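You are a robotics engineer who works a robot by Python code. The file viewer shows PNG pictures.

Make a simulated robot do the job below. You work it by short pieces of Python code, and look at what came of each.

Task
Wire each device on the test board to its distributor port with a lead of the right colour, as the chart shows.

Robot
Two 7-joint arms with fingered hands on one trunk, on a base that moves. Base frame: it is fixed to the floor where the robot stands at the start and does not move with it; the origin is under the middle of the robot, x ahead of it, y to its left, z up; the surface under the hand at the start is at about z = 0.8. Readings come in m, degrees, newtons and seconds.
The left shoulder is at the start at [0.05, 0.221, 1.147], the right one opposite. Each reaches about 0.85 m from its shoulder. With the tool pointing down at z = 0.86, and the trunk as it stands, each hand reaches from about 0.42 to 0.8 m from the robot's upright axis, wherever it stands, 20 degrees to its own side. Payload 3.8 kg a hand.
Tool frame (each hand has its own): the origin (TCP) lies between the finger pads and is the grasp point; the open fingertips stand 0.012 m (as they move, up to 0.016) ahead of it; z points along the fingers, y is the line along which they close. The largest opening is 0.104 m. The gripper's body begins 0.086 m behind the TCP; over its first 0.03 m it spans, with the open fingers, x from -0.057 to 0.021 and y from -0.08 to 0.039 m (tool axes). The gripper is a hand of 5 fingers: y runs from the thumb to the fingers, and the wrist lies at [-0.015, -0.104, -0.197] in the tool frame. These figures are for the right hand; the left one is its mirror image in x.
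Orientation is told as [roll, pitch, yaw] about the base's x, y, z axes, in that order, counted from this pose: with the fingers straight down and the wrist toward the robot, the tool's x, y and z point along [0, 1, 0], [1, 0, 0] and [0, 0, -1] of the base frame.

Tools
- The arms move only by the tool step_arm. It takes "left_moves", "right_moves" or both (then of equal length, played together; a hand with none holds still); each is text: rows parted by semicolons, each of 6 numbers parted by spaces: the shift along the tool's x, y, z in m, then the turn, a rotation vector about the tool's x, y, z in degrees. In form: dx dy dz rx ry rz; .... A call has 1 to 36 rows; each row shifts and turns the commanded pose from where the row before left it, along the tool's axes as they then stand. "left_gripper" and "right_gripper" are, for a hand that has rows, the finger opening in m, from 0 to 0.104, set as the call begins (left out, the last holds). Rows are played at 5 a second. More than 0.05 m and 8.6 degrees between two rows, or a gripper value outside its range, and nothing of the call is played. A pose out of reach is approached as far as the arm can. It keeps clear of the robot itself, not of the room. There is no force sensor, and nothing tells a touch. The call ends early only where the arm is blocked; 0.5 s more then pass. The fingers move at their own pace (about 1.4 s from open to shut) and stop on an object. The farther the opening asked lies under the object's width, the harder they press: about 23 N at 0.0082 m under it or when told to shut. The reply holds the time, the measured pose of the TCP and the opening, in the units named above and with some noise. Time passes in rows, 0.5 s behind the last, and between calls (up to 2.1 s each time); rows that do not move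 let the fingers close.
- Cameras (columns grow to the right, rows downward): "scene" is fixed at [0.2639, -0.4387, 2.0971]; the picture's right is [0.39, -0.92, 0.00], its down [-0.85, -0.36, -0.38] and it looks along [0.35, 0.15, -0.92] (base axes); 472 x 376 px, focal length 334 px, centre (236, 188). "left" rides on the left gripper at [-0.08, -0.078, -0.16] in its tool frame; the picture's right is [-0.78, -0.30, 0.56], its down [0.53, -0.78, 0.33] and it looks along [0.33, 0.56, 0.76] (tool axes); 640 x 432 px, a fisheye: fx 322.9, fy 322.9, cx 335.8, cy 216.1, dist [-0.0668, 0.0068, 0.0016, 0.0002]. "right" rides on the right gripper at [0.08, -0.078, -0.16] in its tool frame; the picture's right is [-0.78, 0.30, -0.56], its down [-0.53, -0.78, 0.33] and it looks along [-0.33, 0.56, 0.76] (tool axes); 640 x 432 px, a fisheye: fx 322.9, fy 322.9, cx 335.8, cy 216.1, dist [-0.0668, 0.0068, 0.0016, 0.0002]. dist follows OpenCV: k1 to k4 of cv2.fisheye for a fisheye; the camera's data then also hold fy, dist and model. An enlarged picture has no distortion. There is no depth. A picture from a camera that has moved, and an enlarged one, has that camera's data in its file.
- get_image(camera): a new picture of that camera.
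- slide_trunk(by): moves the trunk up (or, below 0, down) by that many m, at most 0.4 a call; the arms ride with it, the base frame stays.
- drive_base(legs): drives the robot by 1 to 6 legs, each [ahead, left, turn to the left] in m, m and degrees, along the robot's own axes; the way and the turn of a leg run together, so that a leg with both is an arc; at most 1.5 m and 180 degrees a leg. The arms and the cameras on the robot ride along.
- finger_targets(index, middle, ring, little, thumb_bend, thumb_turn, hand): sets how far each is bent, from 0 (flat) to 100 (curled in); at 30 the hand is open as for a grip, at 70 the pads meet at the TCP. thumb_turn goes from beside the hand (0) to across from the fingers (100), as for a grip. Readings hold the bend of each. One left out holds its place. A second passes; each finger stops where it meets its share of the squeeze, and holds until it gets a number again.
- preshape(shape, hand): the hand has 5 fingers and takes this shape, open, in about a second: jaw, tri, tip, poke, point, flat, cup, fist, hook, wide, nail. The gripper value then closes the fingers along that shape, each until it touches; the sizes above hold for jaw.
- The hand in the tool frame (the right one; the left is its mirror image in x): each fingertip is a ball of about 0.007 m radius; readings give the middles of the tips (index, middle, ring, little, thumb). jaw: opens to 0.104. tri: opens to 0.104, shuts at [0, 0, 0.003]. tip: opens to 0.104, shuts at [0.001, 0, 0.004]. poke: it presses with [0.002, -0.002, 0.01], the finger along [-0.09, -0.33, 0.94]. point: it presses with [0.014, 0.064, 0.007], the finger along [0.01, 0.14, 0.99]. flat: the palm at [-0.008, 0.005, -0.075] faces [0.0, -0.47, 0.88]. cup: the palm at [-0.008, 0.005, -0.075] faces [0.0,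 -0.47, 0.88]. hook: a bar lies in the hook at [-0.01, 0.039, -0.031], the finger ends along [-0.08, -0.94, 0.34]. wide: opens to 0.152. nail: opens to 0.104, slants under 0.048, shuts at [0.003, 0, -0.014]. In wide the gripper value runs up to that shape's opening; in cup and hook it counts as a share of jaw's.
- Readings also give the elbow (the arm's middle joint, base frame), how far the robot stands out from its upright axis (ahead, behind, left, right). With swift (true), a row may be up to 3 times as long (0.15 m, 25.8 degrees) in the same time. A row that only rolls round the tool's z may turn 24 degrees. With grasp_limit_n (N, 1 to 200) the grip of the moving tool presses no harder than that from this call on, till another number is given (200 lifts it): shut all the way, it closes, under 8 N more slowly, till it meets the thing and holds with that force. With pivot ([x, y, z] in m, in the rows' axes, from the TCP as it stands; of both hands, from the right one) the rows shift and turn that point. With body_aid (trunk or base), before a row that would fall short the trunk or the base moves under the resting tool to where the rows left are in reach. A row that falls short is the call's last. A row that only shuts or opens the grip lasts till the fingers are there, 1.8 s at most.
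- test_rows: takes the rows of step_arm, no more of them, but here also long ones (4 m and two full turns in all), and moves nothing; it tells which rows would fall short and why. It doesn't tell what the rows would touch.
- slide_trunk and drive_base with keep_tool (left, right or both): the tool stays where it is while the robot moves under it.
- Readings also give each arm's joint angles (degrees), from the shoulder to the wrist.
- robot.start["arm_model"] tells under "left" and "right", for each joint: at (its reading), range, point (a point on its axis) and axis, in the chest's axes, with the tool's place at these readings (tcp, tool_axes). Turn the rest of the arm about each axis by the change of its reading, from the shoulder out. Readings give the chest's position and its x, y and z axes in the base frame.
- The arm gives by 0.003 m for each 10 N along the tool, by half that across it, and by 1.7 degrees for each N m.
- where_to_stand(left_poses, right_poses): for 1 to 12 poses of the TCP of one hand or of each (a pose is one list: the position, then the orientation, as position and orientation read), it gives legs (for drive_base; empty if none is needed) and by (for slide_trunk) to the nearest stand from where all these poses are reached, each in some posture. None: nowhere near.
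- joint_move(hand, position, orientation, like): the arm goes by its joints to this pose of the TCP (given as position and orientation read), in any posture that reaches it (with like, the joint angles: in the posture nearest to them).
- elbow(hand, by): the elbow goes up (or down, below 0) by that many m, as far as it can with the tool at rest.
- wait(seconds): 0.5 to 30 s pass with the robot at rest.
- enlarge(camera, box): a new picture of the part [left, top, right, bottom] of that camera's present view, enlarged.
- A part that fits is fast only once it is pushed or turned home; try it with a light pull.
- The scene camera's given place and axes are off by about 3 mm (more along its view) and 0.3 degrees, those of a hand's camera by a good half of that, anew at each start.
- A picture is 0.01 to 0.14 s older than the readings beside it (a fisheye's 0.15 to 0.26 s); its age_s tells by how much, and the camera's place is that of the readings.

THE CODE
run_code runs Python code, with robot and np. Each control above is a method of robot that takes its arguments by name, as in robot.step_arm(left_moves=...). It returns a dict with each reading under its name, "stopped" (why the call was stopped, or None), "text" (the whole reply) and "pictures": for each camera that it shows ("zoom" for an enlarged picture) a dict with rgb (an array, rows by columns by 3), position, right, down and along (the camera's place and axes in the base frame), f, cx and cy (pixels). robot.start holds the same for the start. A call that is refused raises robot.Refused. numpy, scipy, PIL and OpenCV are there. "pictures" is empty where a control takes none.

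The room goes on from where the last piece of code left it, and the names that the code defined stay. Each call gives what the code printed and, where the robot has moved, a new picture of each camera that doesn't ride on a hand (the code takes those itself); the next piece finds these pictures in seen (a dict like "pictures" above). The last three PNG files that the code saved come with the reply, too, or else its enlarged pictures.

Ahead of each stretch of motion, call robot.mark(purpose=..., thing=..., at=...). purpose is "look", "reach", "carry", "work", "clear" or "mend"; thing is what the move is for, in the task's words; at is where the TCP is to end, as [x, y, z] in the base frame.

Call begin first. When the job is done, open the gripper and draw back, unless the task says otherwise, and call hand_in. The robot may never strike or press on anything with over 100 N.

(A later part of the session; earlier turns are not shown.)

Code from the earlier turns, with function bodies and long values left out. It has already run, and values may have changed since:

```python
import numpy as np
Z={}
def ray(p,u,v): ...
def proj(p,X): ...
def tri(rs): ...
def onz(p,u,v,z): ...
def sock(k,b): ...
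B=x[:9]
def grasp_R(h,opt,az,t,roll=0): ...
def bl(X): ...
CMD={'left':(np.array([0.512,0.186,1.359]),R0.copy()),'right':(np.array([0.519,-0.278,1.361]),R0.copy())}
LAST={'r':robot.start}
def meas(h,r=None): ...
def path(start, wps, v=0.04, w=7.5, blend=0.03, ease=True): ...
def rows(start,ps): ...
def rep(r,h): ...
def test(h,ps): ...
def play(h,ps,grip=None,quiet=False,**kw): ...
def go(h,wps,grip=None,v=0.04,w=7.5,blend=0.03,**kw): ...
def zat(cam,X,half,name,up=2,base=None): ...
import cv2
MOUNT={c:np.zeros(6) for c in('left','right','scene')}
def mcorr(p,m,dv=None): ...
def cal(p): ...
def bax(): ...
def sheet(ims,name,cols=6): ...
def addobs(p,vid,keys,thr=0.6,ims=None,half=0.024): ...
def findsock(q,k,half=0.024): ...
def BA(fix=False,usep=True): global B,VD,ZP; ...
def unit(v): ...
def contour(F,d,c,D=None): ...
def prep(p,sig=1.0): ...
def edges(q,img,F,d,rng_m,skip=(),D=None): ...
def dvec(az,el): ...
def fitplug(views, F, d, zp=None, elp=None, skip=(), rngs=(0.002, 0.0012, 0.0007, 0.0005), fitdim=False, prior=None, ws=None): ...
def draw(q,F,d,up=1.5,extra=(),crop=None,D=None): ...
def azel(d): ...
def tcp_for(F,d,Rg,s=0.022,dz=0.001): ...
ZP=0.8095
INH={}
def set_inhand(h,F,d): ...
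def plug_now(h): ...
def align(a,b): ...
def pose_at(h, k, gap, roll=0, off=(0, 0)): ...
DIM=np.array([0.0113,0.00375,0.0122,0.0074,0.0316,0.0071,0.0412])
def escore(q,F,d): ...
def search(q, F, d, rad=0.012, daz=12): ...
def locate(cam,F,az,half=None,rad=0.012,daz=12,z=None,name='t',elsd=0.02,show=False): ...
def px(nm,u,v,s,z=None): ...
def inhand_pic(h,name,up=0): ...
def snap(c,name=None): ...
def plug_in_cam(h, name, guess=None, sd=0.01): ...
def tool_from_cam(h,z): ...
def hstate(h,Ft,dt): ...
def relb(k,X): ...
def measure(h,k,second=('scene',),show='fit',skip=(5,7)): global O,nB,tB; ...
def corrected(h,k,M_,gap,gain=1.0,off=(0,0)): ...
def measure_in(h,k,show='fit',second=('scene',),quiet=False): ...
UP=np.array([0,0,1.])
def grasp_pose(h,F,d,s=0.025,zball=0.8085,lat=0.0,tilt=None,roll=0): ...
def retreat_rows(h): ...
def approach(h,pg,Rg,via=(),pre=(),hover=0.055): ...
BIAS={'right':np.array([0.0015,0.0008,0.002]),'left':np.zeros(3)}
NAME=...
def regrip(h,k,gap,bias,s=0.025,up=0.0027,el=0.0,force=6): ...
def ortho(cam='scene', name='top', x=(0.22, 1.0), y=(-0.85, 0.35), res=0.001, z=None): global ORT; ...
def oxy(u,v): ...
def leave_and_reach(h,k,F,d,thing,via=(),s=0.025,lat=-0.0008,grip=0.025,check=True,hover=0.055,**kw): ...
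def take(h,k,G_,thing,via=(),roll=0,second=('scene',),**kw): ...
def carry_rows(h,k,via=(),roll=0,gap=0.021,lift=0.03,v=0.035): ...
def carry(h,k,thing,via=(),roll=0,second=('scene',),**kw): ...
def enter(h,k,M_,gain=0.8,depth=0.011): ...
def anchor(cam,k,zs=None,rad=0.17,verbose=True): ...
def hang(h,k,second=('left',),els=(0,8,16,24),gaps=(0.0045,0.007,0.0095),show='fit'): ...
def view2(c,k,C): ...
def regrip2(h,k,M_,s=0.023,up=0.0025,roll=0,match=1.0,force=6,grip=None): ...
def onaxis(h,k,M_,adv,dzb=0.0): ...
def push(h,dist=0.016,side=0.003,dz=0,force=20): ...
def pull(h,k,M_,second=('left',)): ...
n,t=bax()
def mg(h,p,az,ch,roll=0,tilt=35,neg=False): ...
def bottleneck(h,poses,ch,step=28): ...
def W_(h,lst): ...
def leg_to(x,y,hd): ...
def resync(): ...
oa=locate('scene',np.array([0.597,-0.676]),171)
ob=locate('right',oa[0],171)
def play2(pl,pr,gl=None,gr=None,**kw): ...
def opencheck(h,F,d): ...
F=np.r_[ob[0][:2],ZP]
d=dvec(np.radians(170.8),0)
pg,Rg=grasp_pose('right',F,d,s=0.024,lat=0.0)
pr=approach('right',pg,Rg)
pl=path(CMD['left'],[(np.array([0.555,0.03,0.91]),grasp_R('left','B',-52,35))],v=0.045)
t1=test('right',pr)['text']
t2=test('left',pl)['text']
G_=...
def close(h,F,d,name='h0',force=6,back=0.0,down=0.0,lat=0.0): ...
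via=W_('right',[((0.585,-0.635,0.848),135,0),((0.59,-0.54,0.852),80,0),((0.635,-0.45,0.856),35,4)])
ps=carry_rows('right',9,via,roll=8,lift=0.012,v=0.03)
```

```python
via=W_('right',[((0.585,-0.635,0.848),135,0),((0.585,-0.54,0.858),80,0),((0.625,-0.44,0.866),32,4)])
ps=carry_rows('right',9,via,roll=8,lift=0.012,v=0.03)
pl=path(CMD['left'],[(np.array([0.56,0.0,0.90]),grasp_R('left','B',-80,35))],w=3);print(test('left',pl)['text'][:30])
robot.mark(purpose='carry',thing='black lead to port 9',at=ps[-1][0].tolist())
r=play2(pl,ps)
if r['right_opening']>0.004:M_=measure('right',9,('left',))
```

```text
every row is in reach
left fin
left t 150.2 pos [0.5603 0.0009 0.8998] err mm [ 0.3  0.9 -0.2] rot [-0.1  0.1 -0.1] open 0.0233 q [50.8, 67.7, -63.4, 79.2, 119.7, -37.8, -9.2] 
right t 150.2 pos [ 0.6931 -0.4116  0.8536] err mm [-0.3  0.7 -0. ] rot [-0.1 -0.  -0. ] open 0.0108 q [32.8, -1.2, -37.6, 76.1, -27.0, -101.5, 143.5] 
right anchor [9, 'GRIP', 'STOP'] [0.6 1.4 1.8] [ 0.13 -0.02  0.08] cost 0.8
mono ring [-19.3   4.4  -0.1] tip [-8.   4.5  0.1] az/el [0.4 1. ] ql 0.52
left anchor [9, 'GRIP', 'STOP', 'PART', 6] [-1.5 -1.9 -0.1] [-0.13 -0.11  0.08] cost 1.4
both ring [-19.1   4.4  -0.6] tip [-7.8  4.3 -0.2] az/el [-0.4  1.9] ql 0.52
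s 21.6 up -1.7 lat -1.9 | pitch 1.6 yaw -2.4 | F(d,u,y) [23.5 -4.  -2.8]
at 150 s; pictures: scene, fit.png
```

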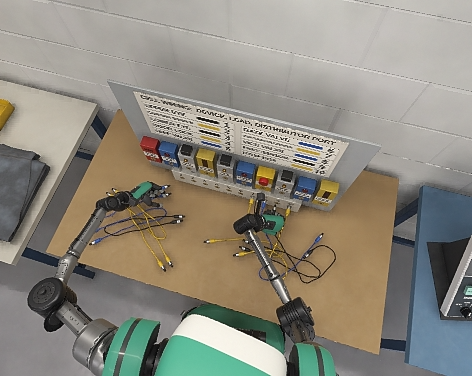

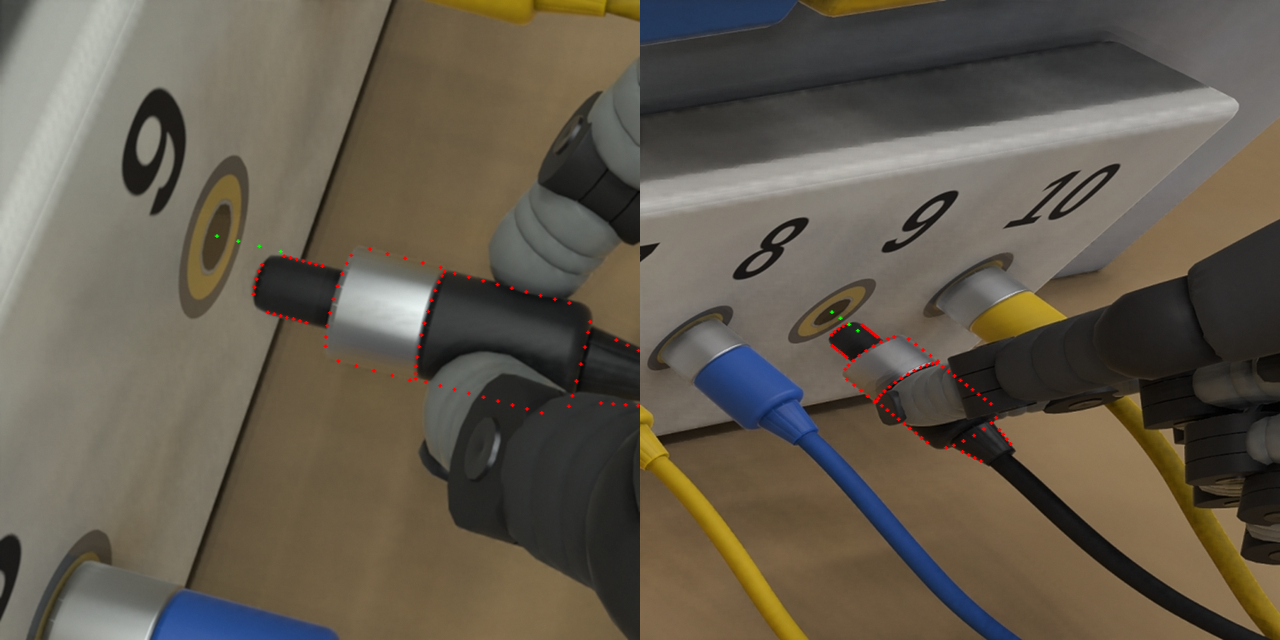

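```python
def lineup(h,k,M_,second,gain=0.7,tol=0.9):
    n,t=bax();robot.mark(purpose='work',thing='plug into '+('port %d'%k if k in range(1,11) else NAME[k]),at=(sock(k,B)-0.028*n).tolist())
    for it in range(3):
        p1,R1_=corrected(h,k,M_,0.0137,gain if it==0 else 0.0)
        play(h,[(p1-0.001*n,R1_),(p1,R1_),(p1,R1_),(p1,R1_)] if it==0 else [(p1,R1_)]*3,quiet=True)
        M_=measure(h,k,second);e=relb(k,M_[0]+DIM[0]*M_[1])
        if np.hypot(e[1],e[2])<1.6:break
    return M_
def start(h,k,M_,to=0.0058):
    n,t=bax();p1,R1_=corrected(h,k,M_,0.0125,0.0);dl=0.0125-to
    return play(h,[(p1,R1_),(p1+0.45*dl*n,R1_),(p1+dl*n,R1_),(p1+dl*n,R1_),(p1+dl*n,R1_)],quiet=True)
M_=lineup('right',9,M_,('left',));e=relb(9,M_[0]+DIM[0]*M_[1])
if np.hypot(e[1],e[2])<1.6:
    start('right',9,M_);M_=hang('right',9,els=(0,6),gaps=(0.005,0.007,0.009),show='a')
```

```text
right anchor ['GRIP', 'STOP'] [0.8 2.1 0.6] [-0.02 -0.04  0.12] cost 0.7
mono ring [-13.6  -0.4   0. ] tip [-2.3 -0.3 -0.1] az/el [ 0.5 -0.5] ql 0.54
left anchor ['GRIP', 'STOP', 'PART', 6] [-0.7 -1.5 -0.3] [-0.15 -0.04  0.03] cost 0.7
both ring [-13.3  -0.6  -1.2] tip [-2.  -0.7 -1. ] az/el [-0.4  0.5] ql 0.52
s 21.4 up -1.4 lat -2.1 | pitch 1.6 yaw -2.2 | F(d,u,y) [23.4 -3.6 -3. ]
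ring [-8.8  0.4 -0.8] az/el [-4.  -0.8] ql 0.31 s 17.3 up -2.4 lat -3.9 | pitch 0.7 yaw 1.6 | F(d,u,y) [19.5 -5.1 -3.4] | tool-cmd [3.7 1.  0.7]
at 153 s; pictures: scene, fit.png, a.png
```

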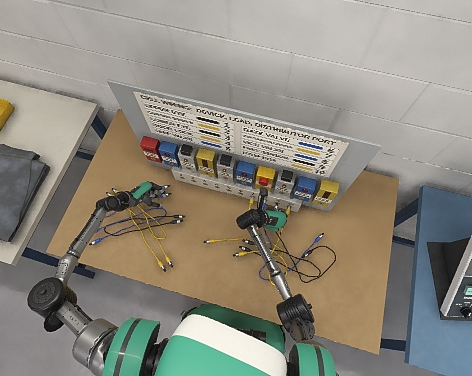

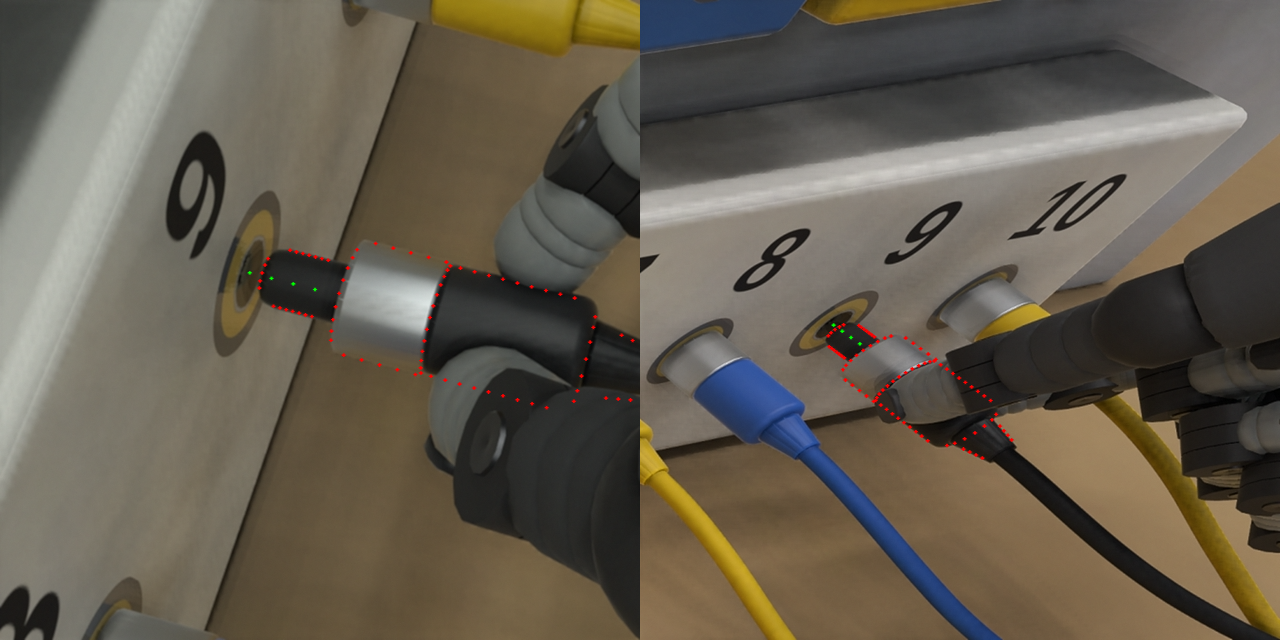

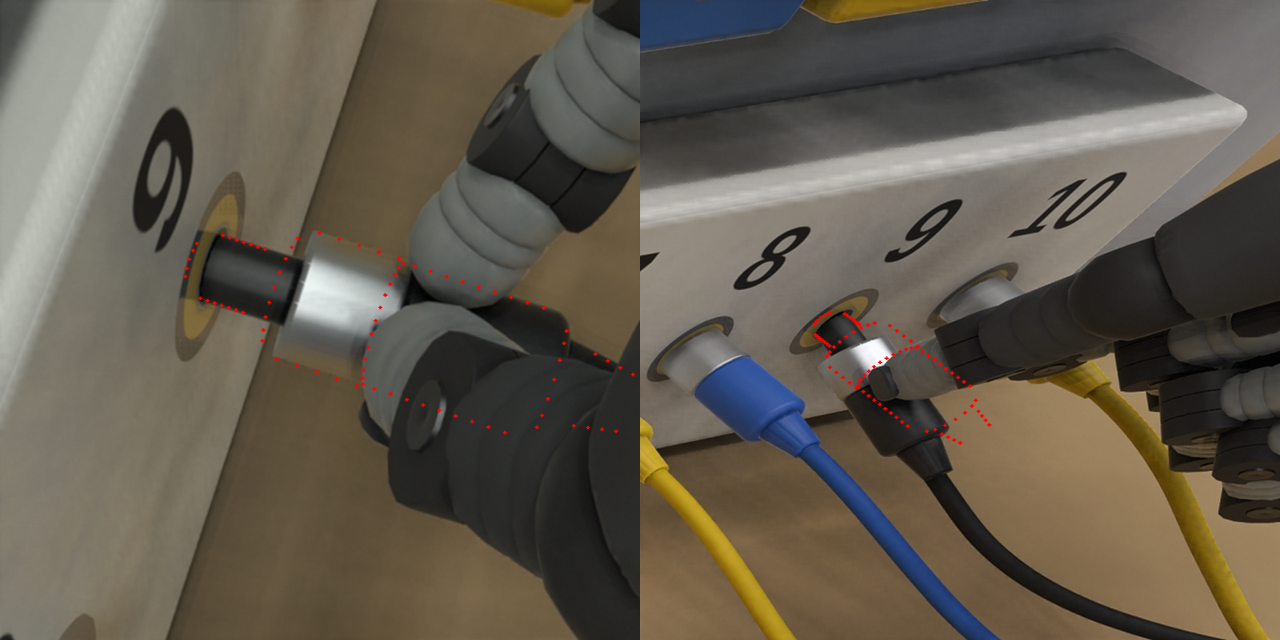

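```python
p1,R1_=CMD['right'];robot.mark(purpose='mend',thing='black plug at port 9',at=(p1-0.006*n).tolist())
r=play('right',[(p1+0.001*UP,R1_),(p1-0.002*n+0.001*UP,R1_),(p1-0.005*n,R1_),(p1-0.005*n,R1_),(p1-0.005*n,R1_)],grip=0.024,grasp_limit_n=6)
M_=hang('right',9,els=(12,18,24),gaps=(0.0095,))
zat('left',sock(9,B)-0.07*n+0.02*UP,38,'a',2);
```

```text
right t 154.5 pos [ 0.7031 -0.4148  0.8553] err mm [ 1.2  0.3 -0.4] rot [ 0.2  0.  -0. ] open 0.0247 q [34.4, -1.4, -36.2, 74.2, -25.9, -101.0, 141.7] 
ring [-9.   1.  -1.7] az/el [-2.6 10.6] ql 0.16 s 21.0 up -6.8 lat -3.3 | pitch 11.9 yaw -1.4 | F(d,u,y) [23.9 -5.4 -3.8] | tool-cmd [4.1 1.3 0.1]
at 155 s; pictures: scene, fit.png, a.png
```

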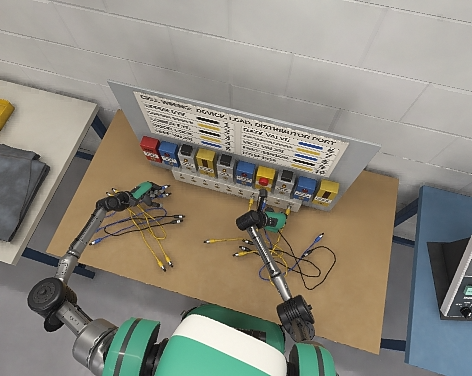

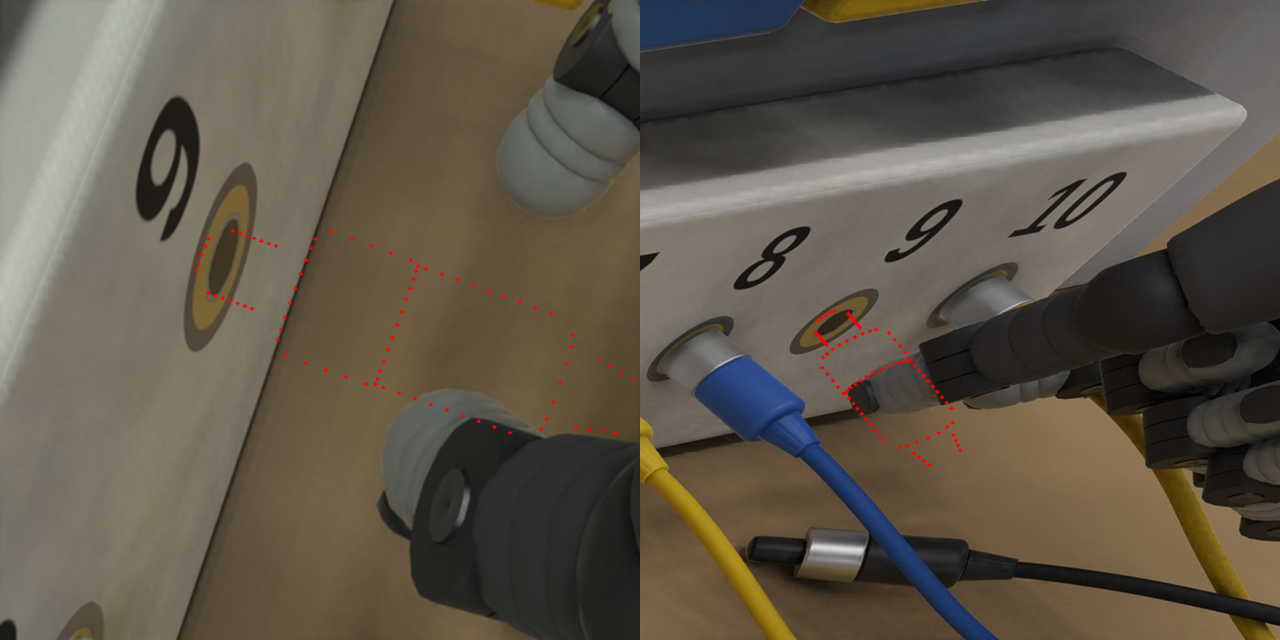

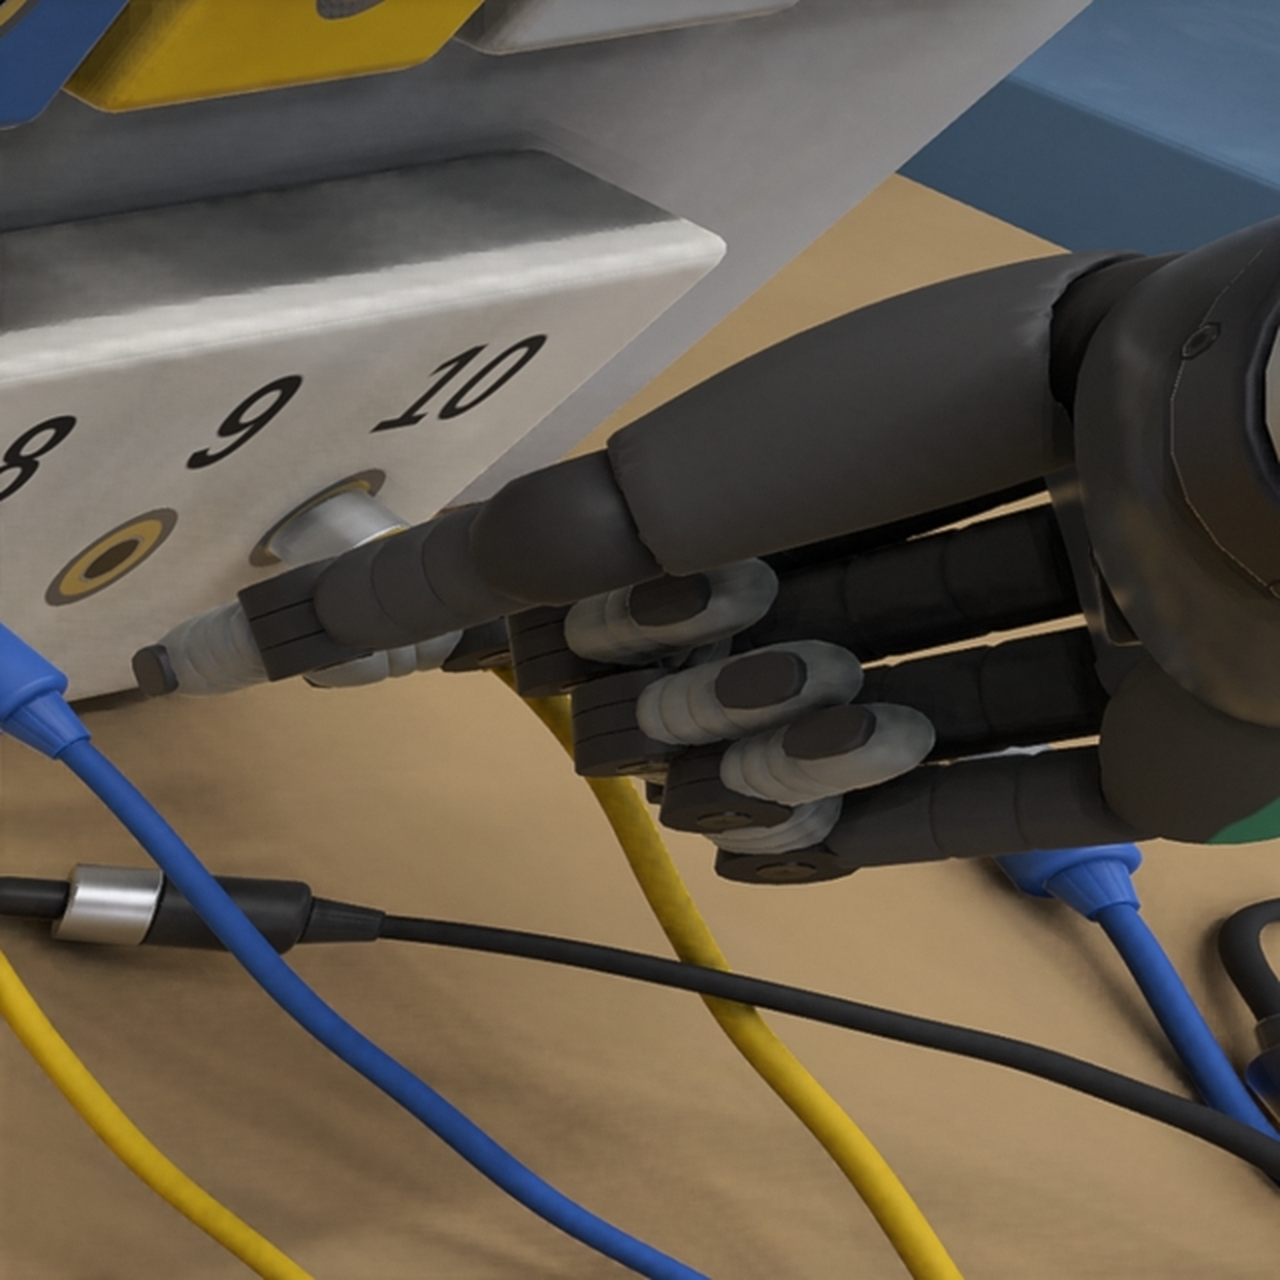

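```python
q=cal(Z['m_left']);F0=onz(q,805-640,553,ZP);F0b=onz(q,1015-640,568,ZP);az0=np.degrees(np.arctan2(*(F0-F0b)[[1,0]]));print(F0,az0,bl(F0))
oa=locate('left',F0,az0);print(bl(oa[0]),bl(oa[0]-0.022*oa[1]))
snap('right','r');ortho(x=(0.4,0.8),y=(-0.75,-0.2),res=0.0005);sheet([oa[3]],'fit')
```

```text
[ 0.6876 -0.3935  0.8095] 76.2452049938986 [-0.0486 -0.1556  0.8095]
left F [ 0.6848 -0.4034  0.8095] [74.6 -1.8] ql 0.49
[-0.0525 -0.1651  0.8095] [-0.0609 -0.1854  0.8101]
at 155 s; pictures: r.png, top.png, fit.png
```

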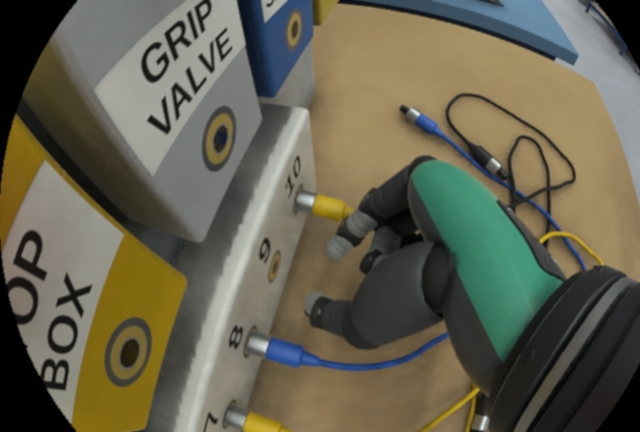

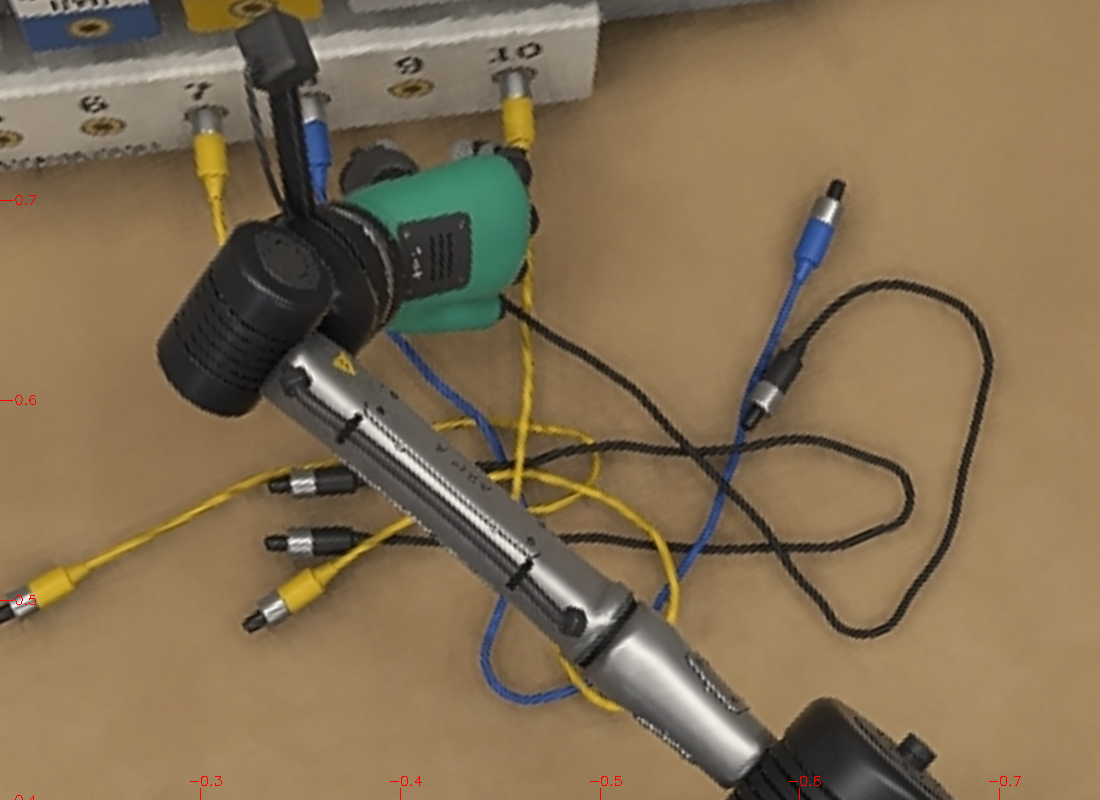

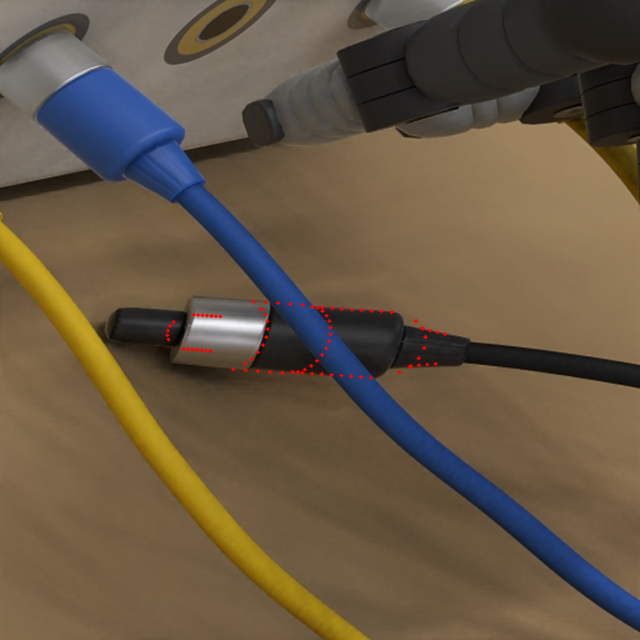

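```python
qs=cal(snap('scene')[0]);ql_=cal(Z['a'])
LPX=np.array([(385,925),(500,937),(600,960),(730,985),(900,1020),(1100,1078),(1280,1155)])/2;uu=np.arange(193,640.);vv=np.interp(uu,LPX[:,0],LPX[:,1])
for px_ in[(510,303),(530,318),(560,338),(585,353),(610,370),(650,402)]:
    X=oxy(*px_);X[2]=0.806;rs=(qs['position'],unit(X-qs['position']))
    c=[tri([rs,ray(ql_,u,v)]) for u,v in zip(uu,vv)];i=int(np.argmin([a[1][0] for a in c]));print(px_,c[i][0],round(c[i][1][0],4),uu[i]*2,bl(c[i][0]))
```

```text
(510, 303) [ 0.6414 -0.4547  0.83  ] 0.0 670.0 [-0.1019 -0.2107  0.83  ]
(530, 318) [ 0.6334 -0.4645  0.832 ] 0.0 774.0 [-0.111  -0.2194  0.832 ]
(560, 338) [ 0.6232 -0.4791  0.8334] 0.0 916.0 [-0.1229 -0.2327  0.8334]
(585, 353) [ 0.6163 -0.4914  0.8322] 0.0 1012.0 [-0.1313 -0.2441  0.8322]
(610, 370) [ 0.6082 -0.5037  0.8312] 0.0 1118.0 [-0.1408 -0.2553  0.8312]
(650, 402) [ 0.5939 -0.5236  0.8269] 0.0003 1278.0 [-0.1574 -0.2733  0.8269]
at 155 s; pictures: none, as the robot has not moved
```

```python
z=Z['a'];dvl=anchor('left',9,[zat('left',sock(9,B),40,'t',0)]);q=mcorr(z,MOUNT['left'],dvl);pt,Rt=M_[2]
t_=np.radians(35);d0=np.array([np.cos(t_),0,np.sin(t_)]);u0=np.array([np.sin(t_),0,-np.cos(t_)]);c=np.array([0,0,0.0035])
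for nm,(u,v),ys in[('thumb nail low corner',(160,697),(-0.025,-0.022)),('thumb nail top',(148,645),(-0.025,)),('thumb pad low',(205,694),(-0.022,)),('thumb IP low',(272,680),(-0.036,-0.04)),('index nail low',(320,687),(0.024,)),('middle DIP',(530,695),(0.0,0.008)),('ring DIP',(585,775),(0.0,0.008)),('little DIP',(700,832),(-0.005,0.005)),('little PIP',(760,882),(0.015,0.025)),('palm',(1200,842),(0.02,0.035))]:
    o_,dd=ray(q,u/2,v/2);ot=Rt.T@(o_-pt);dt_=Rt.T@dd
    print(nm,[('y',y,'tool',np.round(ot+dt_*(y-ot[1])/dt_[1],4).tolist(),'fwd/up',np.round(np.array([(ot+dt_*(y-ot[1])/dt_[1]-c)@a for a in(d0,u0)])*1e3,1).tolist()) for y in ys])
```

```text
left anchor [9, 'GRIP', 'STOP', 6] [-1.1 -1.7 -0.2] [-0.11 -0.1   0.04] cost 0.7
thumb nail low corner [('y', -0.025, 'tool', [-0.0072, -0.025, 0.0051], 'fwd/up', [-5.0, -5.5]), ('y', -0.022, 'tool', [-0.0068, -0.022, 0.0068], 'fwd/up', [-3.7, -6.6])]
thumb nail top [('y', -0.025, 'tool', [0.0027, -0.025, 0.0058], 'fwd/up', [3.6, -0.3])]
thumb pad low [('y', -0.022, 'tool', [-0.0082, -0.022, 0.0005], 'fwd/up', [-8.5, -2.3])]
thumb IP low [('y', -0.036, 'tool', [-0.0107, -0.036, -0.016], 'fwd/up', [-19.9, 9.8]), ('y', -0.04, 'tool', [-0.0113, -0.04, -0.018], 'fwd/up', [-21.6, 11.2])]
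index nail low [('y', 0.024, 'tool', [-0.0055, 0.024, 0.0088], 'fwd/up', [-1.4, -7.5])]
middle DIP [('y', 0.0, 'tool', [-0.0184, 0.0, -0.0287], 'fwd/up', [-33.5, 15.8]), ('y', 0.008, 'tool', [-0.0174, 0.008, -0.0251], 'fwd/up', [-30.7, 13.4])]
ring DIP [('y', 0.0, 'tool', [-0.0335, 0.0, -0.0335], 'fwd/up', [-48.6, 11.1]), ('y', 0.008, 'tool', [-0.0328, 0.008, -0.0299], 'fwd/up', [-46.0, 8.6])]
little DIP [('y', -0.005, 'tool', [-0.0461, -0.005, -0.0468], 'fwd/up', [-66.6, 14.7]), ('y', 0.005, 'tool', [-0.0455, 0.005, -0.0426], 'fwd/up', [-63.7, 11.6])]
little PIP [('y', 0.015, 'tool', [-0.0545, 0.015, -0.0437], 'fwd/up', [-71.7, 7.4]), ('y', 0.025, 'tool', [-0.0541, 0.025, -0.0396], 'fwd/up', [-69.1, 4.3])]
palm [('y', 0.02, 'tool', [-0.0573, 0.02, -0.0813], 'fwd/up', [-95.6, 36.6]), ('y', 0.035, 'tool', [-0.0568, 0.035, -0.0764], 'fwd/up', [-92.3, 32.9])]
at 155 s; pictures: 845_zoom.png, 847_zoom.png
```

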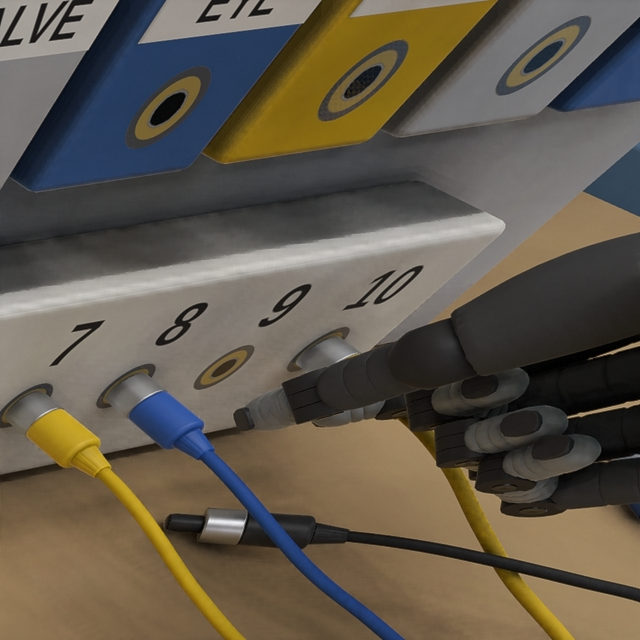

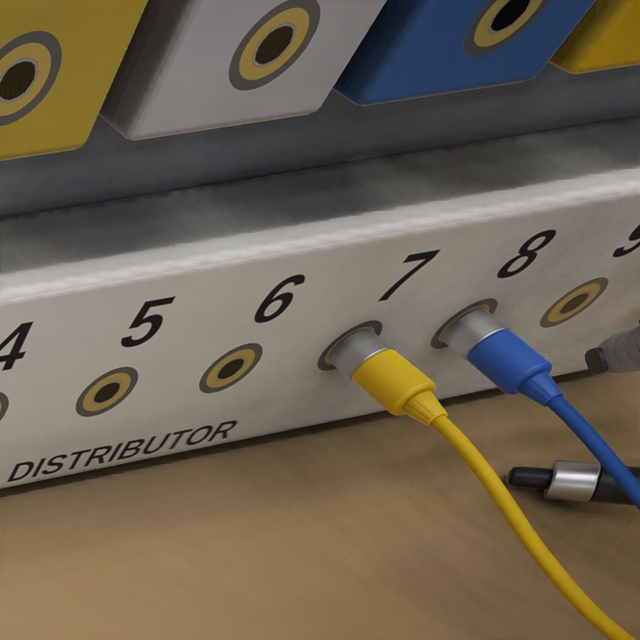

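```python
import inspect
ortho(x=(0.25,0.85),y=(-0.85,0.35),res=0.0008,name='top')
snap('right','r0');snap('left','l0')
print(CMD['right'][0],CMD['left'][0])
```

```text
[ 0.7019 -0.4151  0.8557] [0.56 0.   0.9 ]
at 155 s; pictures: top.png, r0.png, l0.png
```

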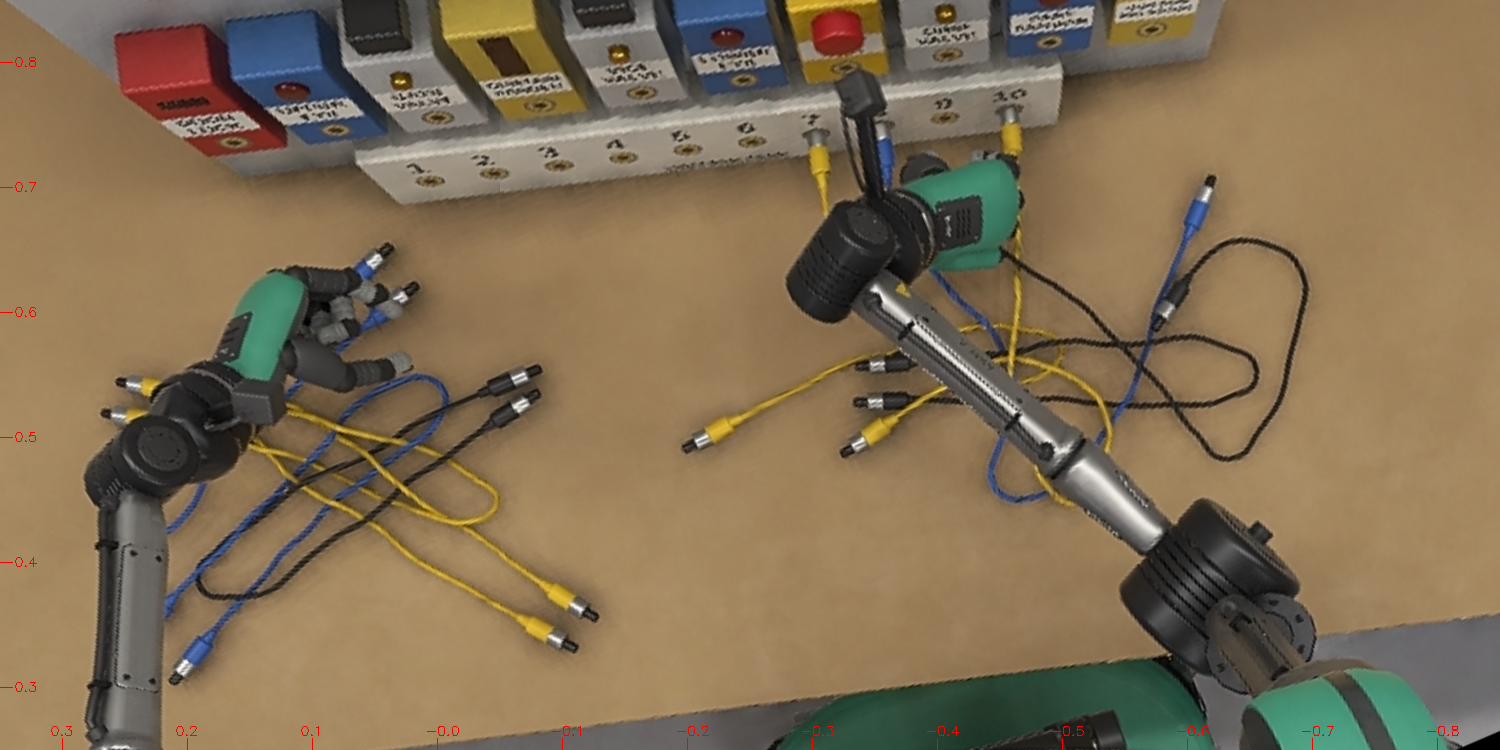

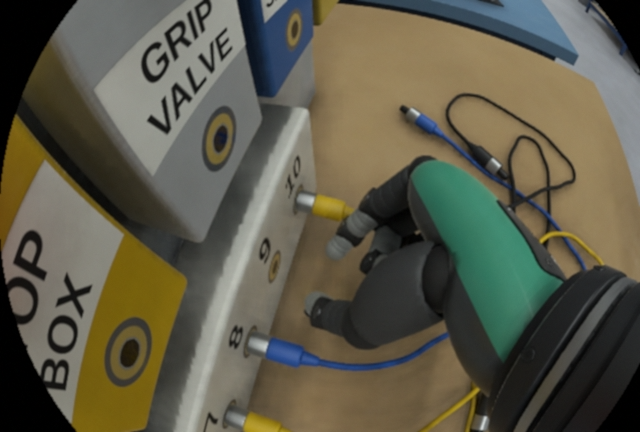

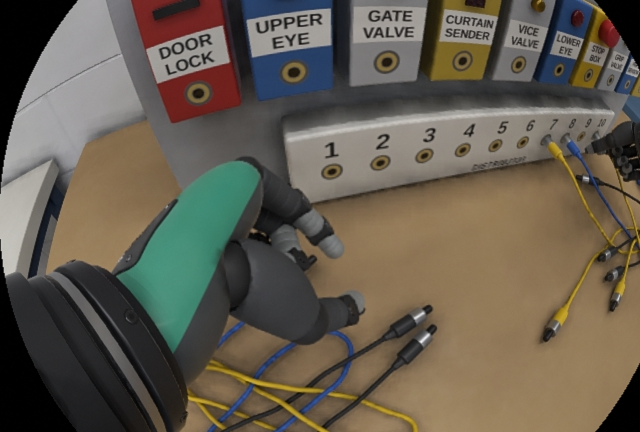

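```python
h='right';n,t=bax()
Gc=np.array([0.614,-0.494,0.8315]);Rg=grasp_R(h,'B',57,35,0);pg=Gc-0.0035*UP-Rg@np.array([0,0,0.0035])-np.array([0.002,0.002,0.001])
p,R=CMD[h]
ps=approach(h,pg,Rg,via=[(p-0.035*n+0.045*UP,R)],hover=0.05)
print(len(ps),test(h,ps)['text'])
R2=grasp_R(h,'B',15,35,0)
ps2=path((pg,Rg),[(pg+[-0.005,-0.008,0.04],Rg),(np.array([0.60,-0.545,0.91]),grasp_R(h,'B',30,35,0)),(np.array([0.56,-0.545,0.835]),R2)],v=0.03)
print(len(ps2),test(h,ps+ps2)['text'] if len(ps+ps2)<=36 else 'long')
```

```text
13 every row is in reach
right fingertips at the last pose, as now bent (base frame): [[0.629, -0.506, 0.826], [0.59, -0.524, 0.863], [0.578, -0.538, 0.86], [0.57, -0.548, 0.86], [0.596, -0.485, 0.827]]
9 every row is in reach
right fingertips at the last pose, as now bent (base frame): [[0.568, -0.563, 0.831], [0.528, -0.55, 0.868], [0.509, -0.552, 0.865], [0.496, -0.554, 0.865], [0.557, -0.525, 0.832]]
at 155 s; pictures: scene
```

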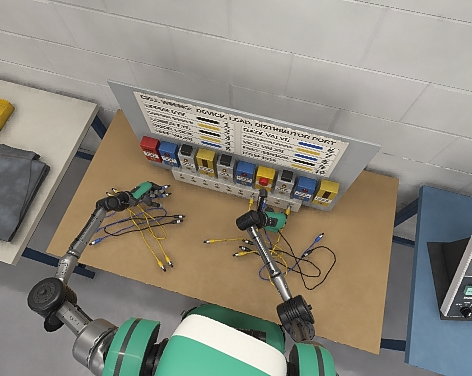

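```python
robot.mark(purpose='mend',thing='cord of the fallen black lead',at=pg.tolist())
r=play(h,ps+[ps[-1]],grip=0.02)
q=inhand_pic(h,'g0');p_,R_=tool_from_cam(h,Z['g0']);c=p_+R_@np.array([0,0,0.0035])
ql_=view2('left',9,c) 
def dots(q,P,up=1):
    im=cv2.resize(q['rgb'],None,fx=up,fy=up,interpolation=cv2.INTER_CUBIC).copy()
    for X in P:
        u,v=proj(q,np.array(X))*up;cv2.circle(im,(int(u),int(v)),3,(0,255,0),-1)
    return im
sheet([dots(q,[c]),dots(ql_,[c],640/ql_['rgb'].shape[0])],'g',2);print(c,r['right_fingertips'])
```

```text
right t 157.4 pos [ 0.6125 -0.4979  0.8287] err mm [ 1.6 -0.2 -1.2] rot [0.1 0.  0.2] open 0.0205 q [5.7, 41.8, -37.9, 117.5, -10.4, -65.4, 115.3] 
[ 0.6134 -0.4943  0.8252] [[0.0002, 0.017, 0.0043], [-0.0097, -0.0041, -0.0469], [-0.025, -0.0066, -0.0548], [-0.0361, -0.0083, -0.0613], [0.0004, -0.0186, 0.0029]]
at 157 s; pictures: scene, g.png
```

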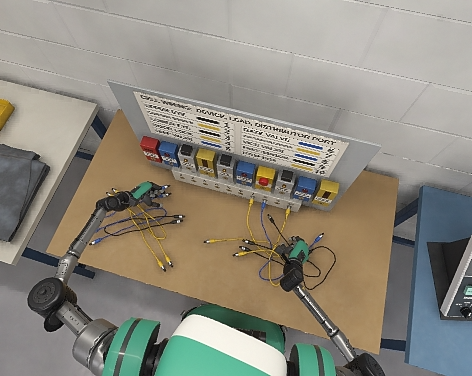

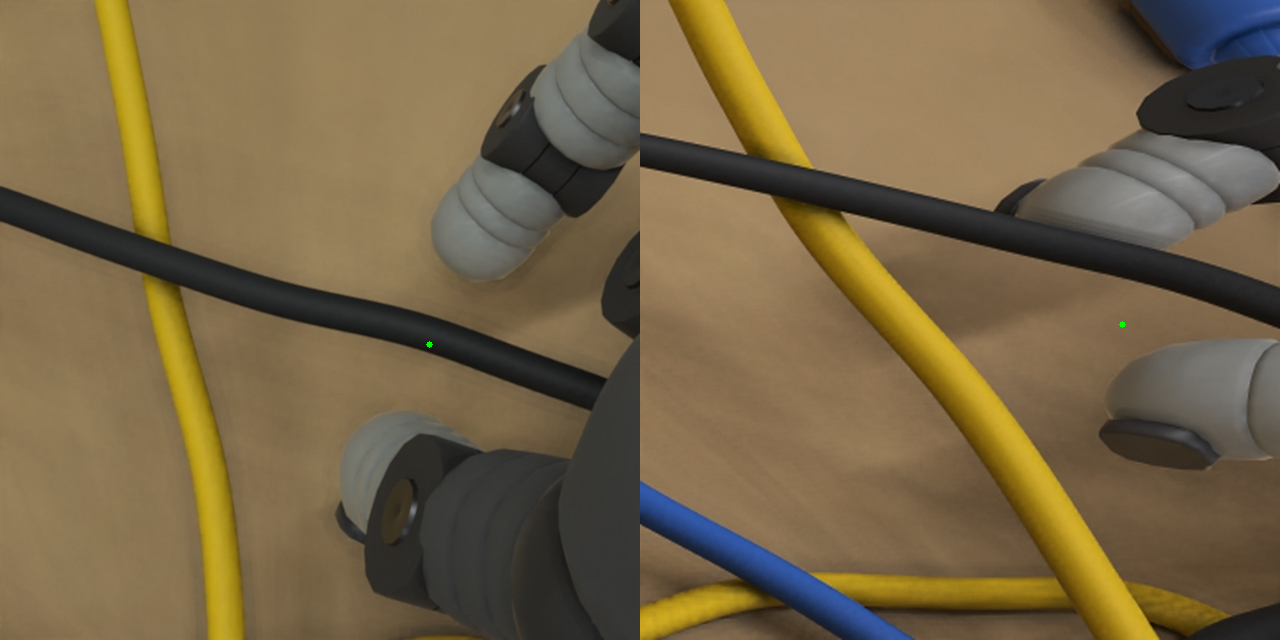

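```python
p0,Ra=CMD[h];p0=p0+0.003*UP
r=play(h,[(p0,Ra)]*4,grip=0.0,grasp_limit_n=12)
print(r['right_fingertips'])
q=inhand_pic(h,'g0');p_,R_=tool_from_cam(h,Z['g0']);c=p_+R_@np.array([0,0,0.0035]);ql_=view2('left',9,c) 
sheet([dots(q,[c]),dots(ql_,[c],640/ql_['rgb'].shape[0])],'g',2)
```

```text
right t 158.7 pos [ 0.6123 -0.4971  0.8314] err mm [ 1.4  0.6 -1.5] rot [0.1 0.  0.2] open 0.0 q [5.8, 41.8, -37.8, 118.0, -10.1, -65.9, 115.1] 
[[0.0026, 0.0073, 0.0046], [-0.0097, -0.0041, -0.0469], [-0.025, -0.0066, -0.0548], [-0.0361, -0.0083, -0.0613], [0.0003, -0.0085, 0.0038]]
at 159 s; pictures: scene, g.png
```

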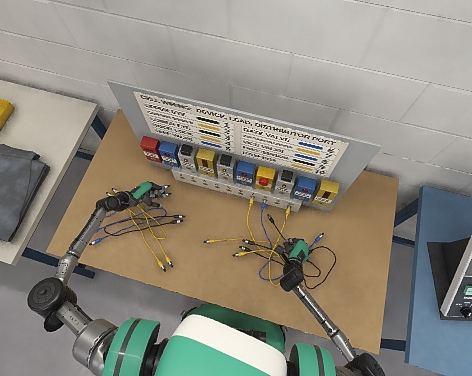

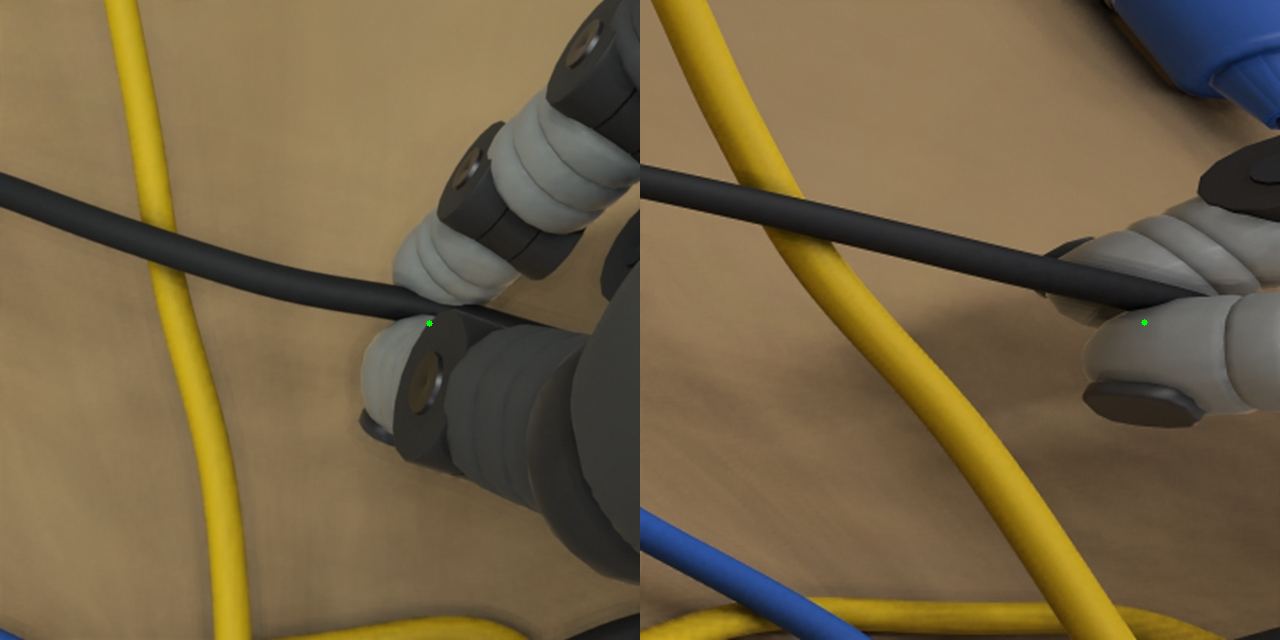

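```python
p0,Ra=CMD[h];pe=np.array([0.615,-0.545,0.925])
robot.mark(purpose='mend',thing='fallen black plug, drawn out by its cord',at=pe.tolist())
r=go(h,[(p0+[-0.008,-0.012,0.03],Ra),(p0+[-0.01,-0.035,0.075],grasp_R(h,'B',45,35,0)),(pe,grasp_R(h,'B',25,35,0))],v=0.02,w=5)
robot.wait(seconds=0.5)
snap('right','r0');z=zat('left',np.array([0.66,-0.5,0.85]),45,'l1',1.5);z=zat('scene',np.array([0.64,-0.52,0.85]),45,'s1',1.5)
```

```text
right t 162.0 pos [ 0.6153 -0.5451  0.925 ] err mm [ 0.3 -0.1  0. ] rot [ 0.1  0.4 -0.2] open 0.0 q [12.2, 31.3, -33.9, 125.9, -17.8, -104.5, 123.3]
at 163 s; pictures: scene, r0.png, l1.png, s1.png
```

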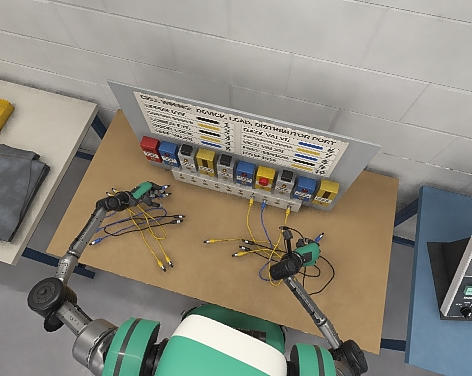

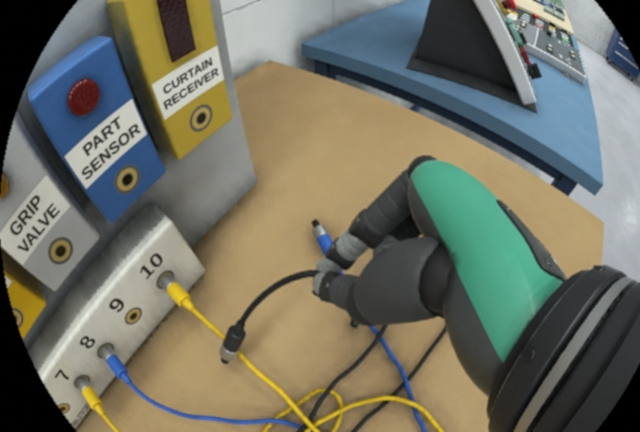

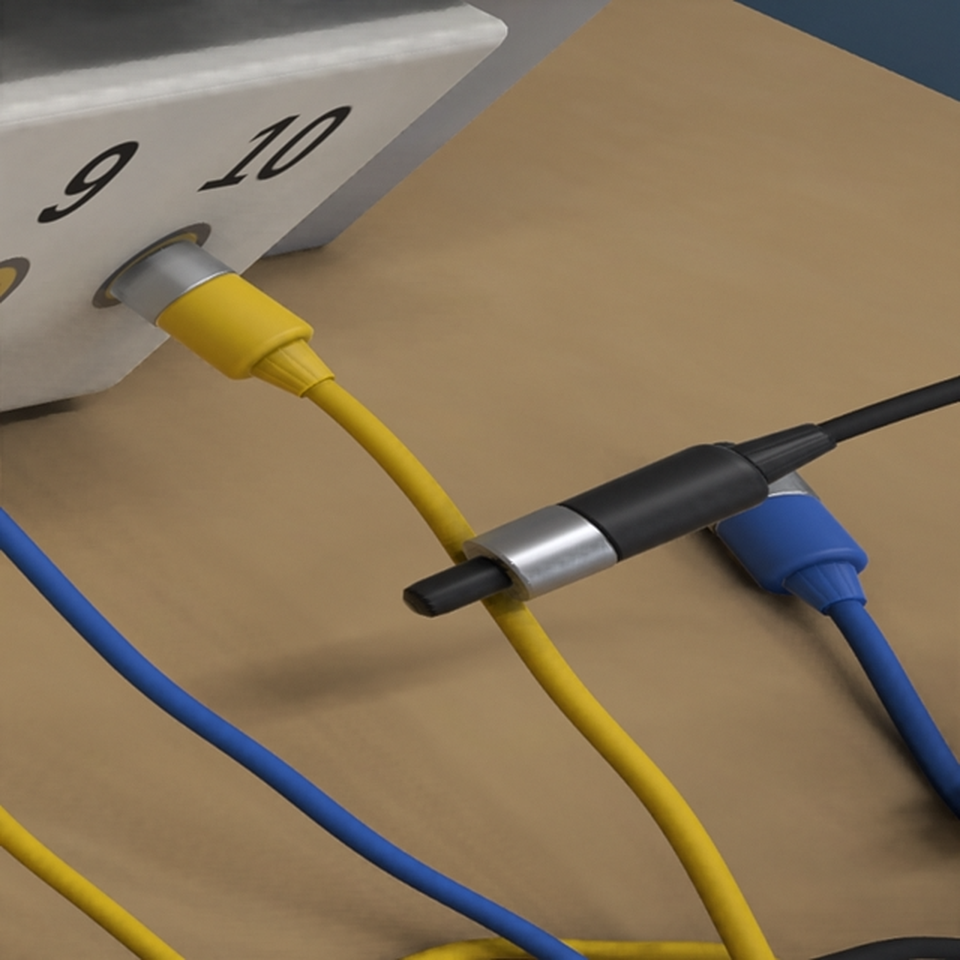

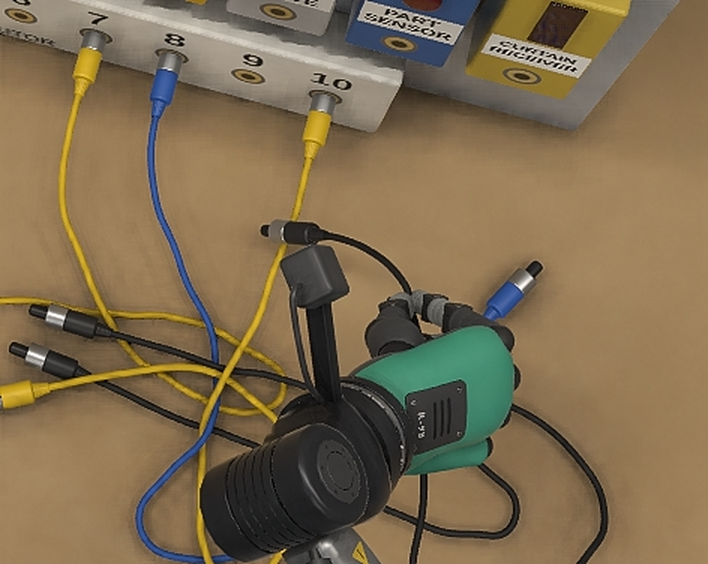

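```python
qa=mcorr(Z['l1'],MOUNT['left'],anchor('left',9,[Z['l1']]));qb=cal(Z['s1'])
Fh=tri([(qa['position'],ray(qa,488/1.5,572/1.5)),(qb['position'],ray(qb,271/1.5,231/1.5))]) if False else None
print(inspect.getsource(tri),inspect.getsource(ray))
```

```text
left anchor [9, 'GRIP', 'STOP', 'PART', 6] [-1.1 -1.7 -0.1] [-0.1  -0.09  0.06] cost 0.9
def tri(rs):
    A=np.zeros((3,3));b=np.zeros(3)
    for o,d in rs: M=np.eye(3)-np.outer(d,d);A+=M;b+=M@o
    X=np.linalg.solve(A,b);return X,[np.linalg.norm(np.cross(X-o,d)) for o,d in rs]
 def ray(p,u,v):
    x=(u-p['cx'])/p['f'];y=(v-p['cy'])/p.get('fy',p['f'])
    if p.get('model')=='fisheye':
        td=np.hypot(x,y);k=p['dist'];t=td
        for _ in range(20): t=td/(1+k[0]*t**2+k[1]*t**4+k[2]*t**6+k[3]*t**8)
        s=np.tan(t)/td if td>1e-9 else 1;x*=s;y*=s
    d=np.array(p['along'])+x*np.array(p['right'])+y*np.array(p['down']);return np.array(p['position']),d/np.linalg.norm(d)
at 163 s; pictures: 884_zoom.png, 885_zoom.png
```

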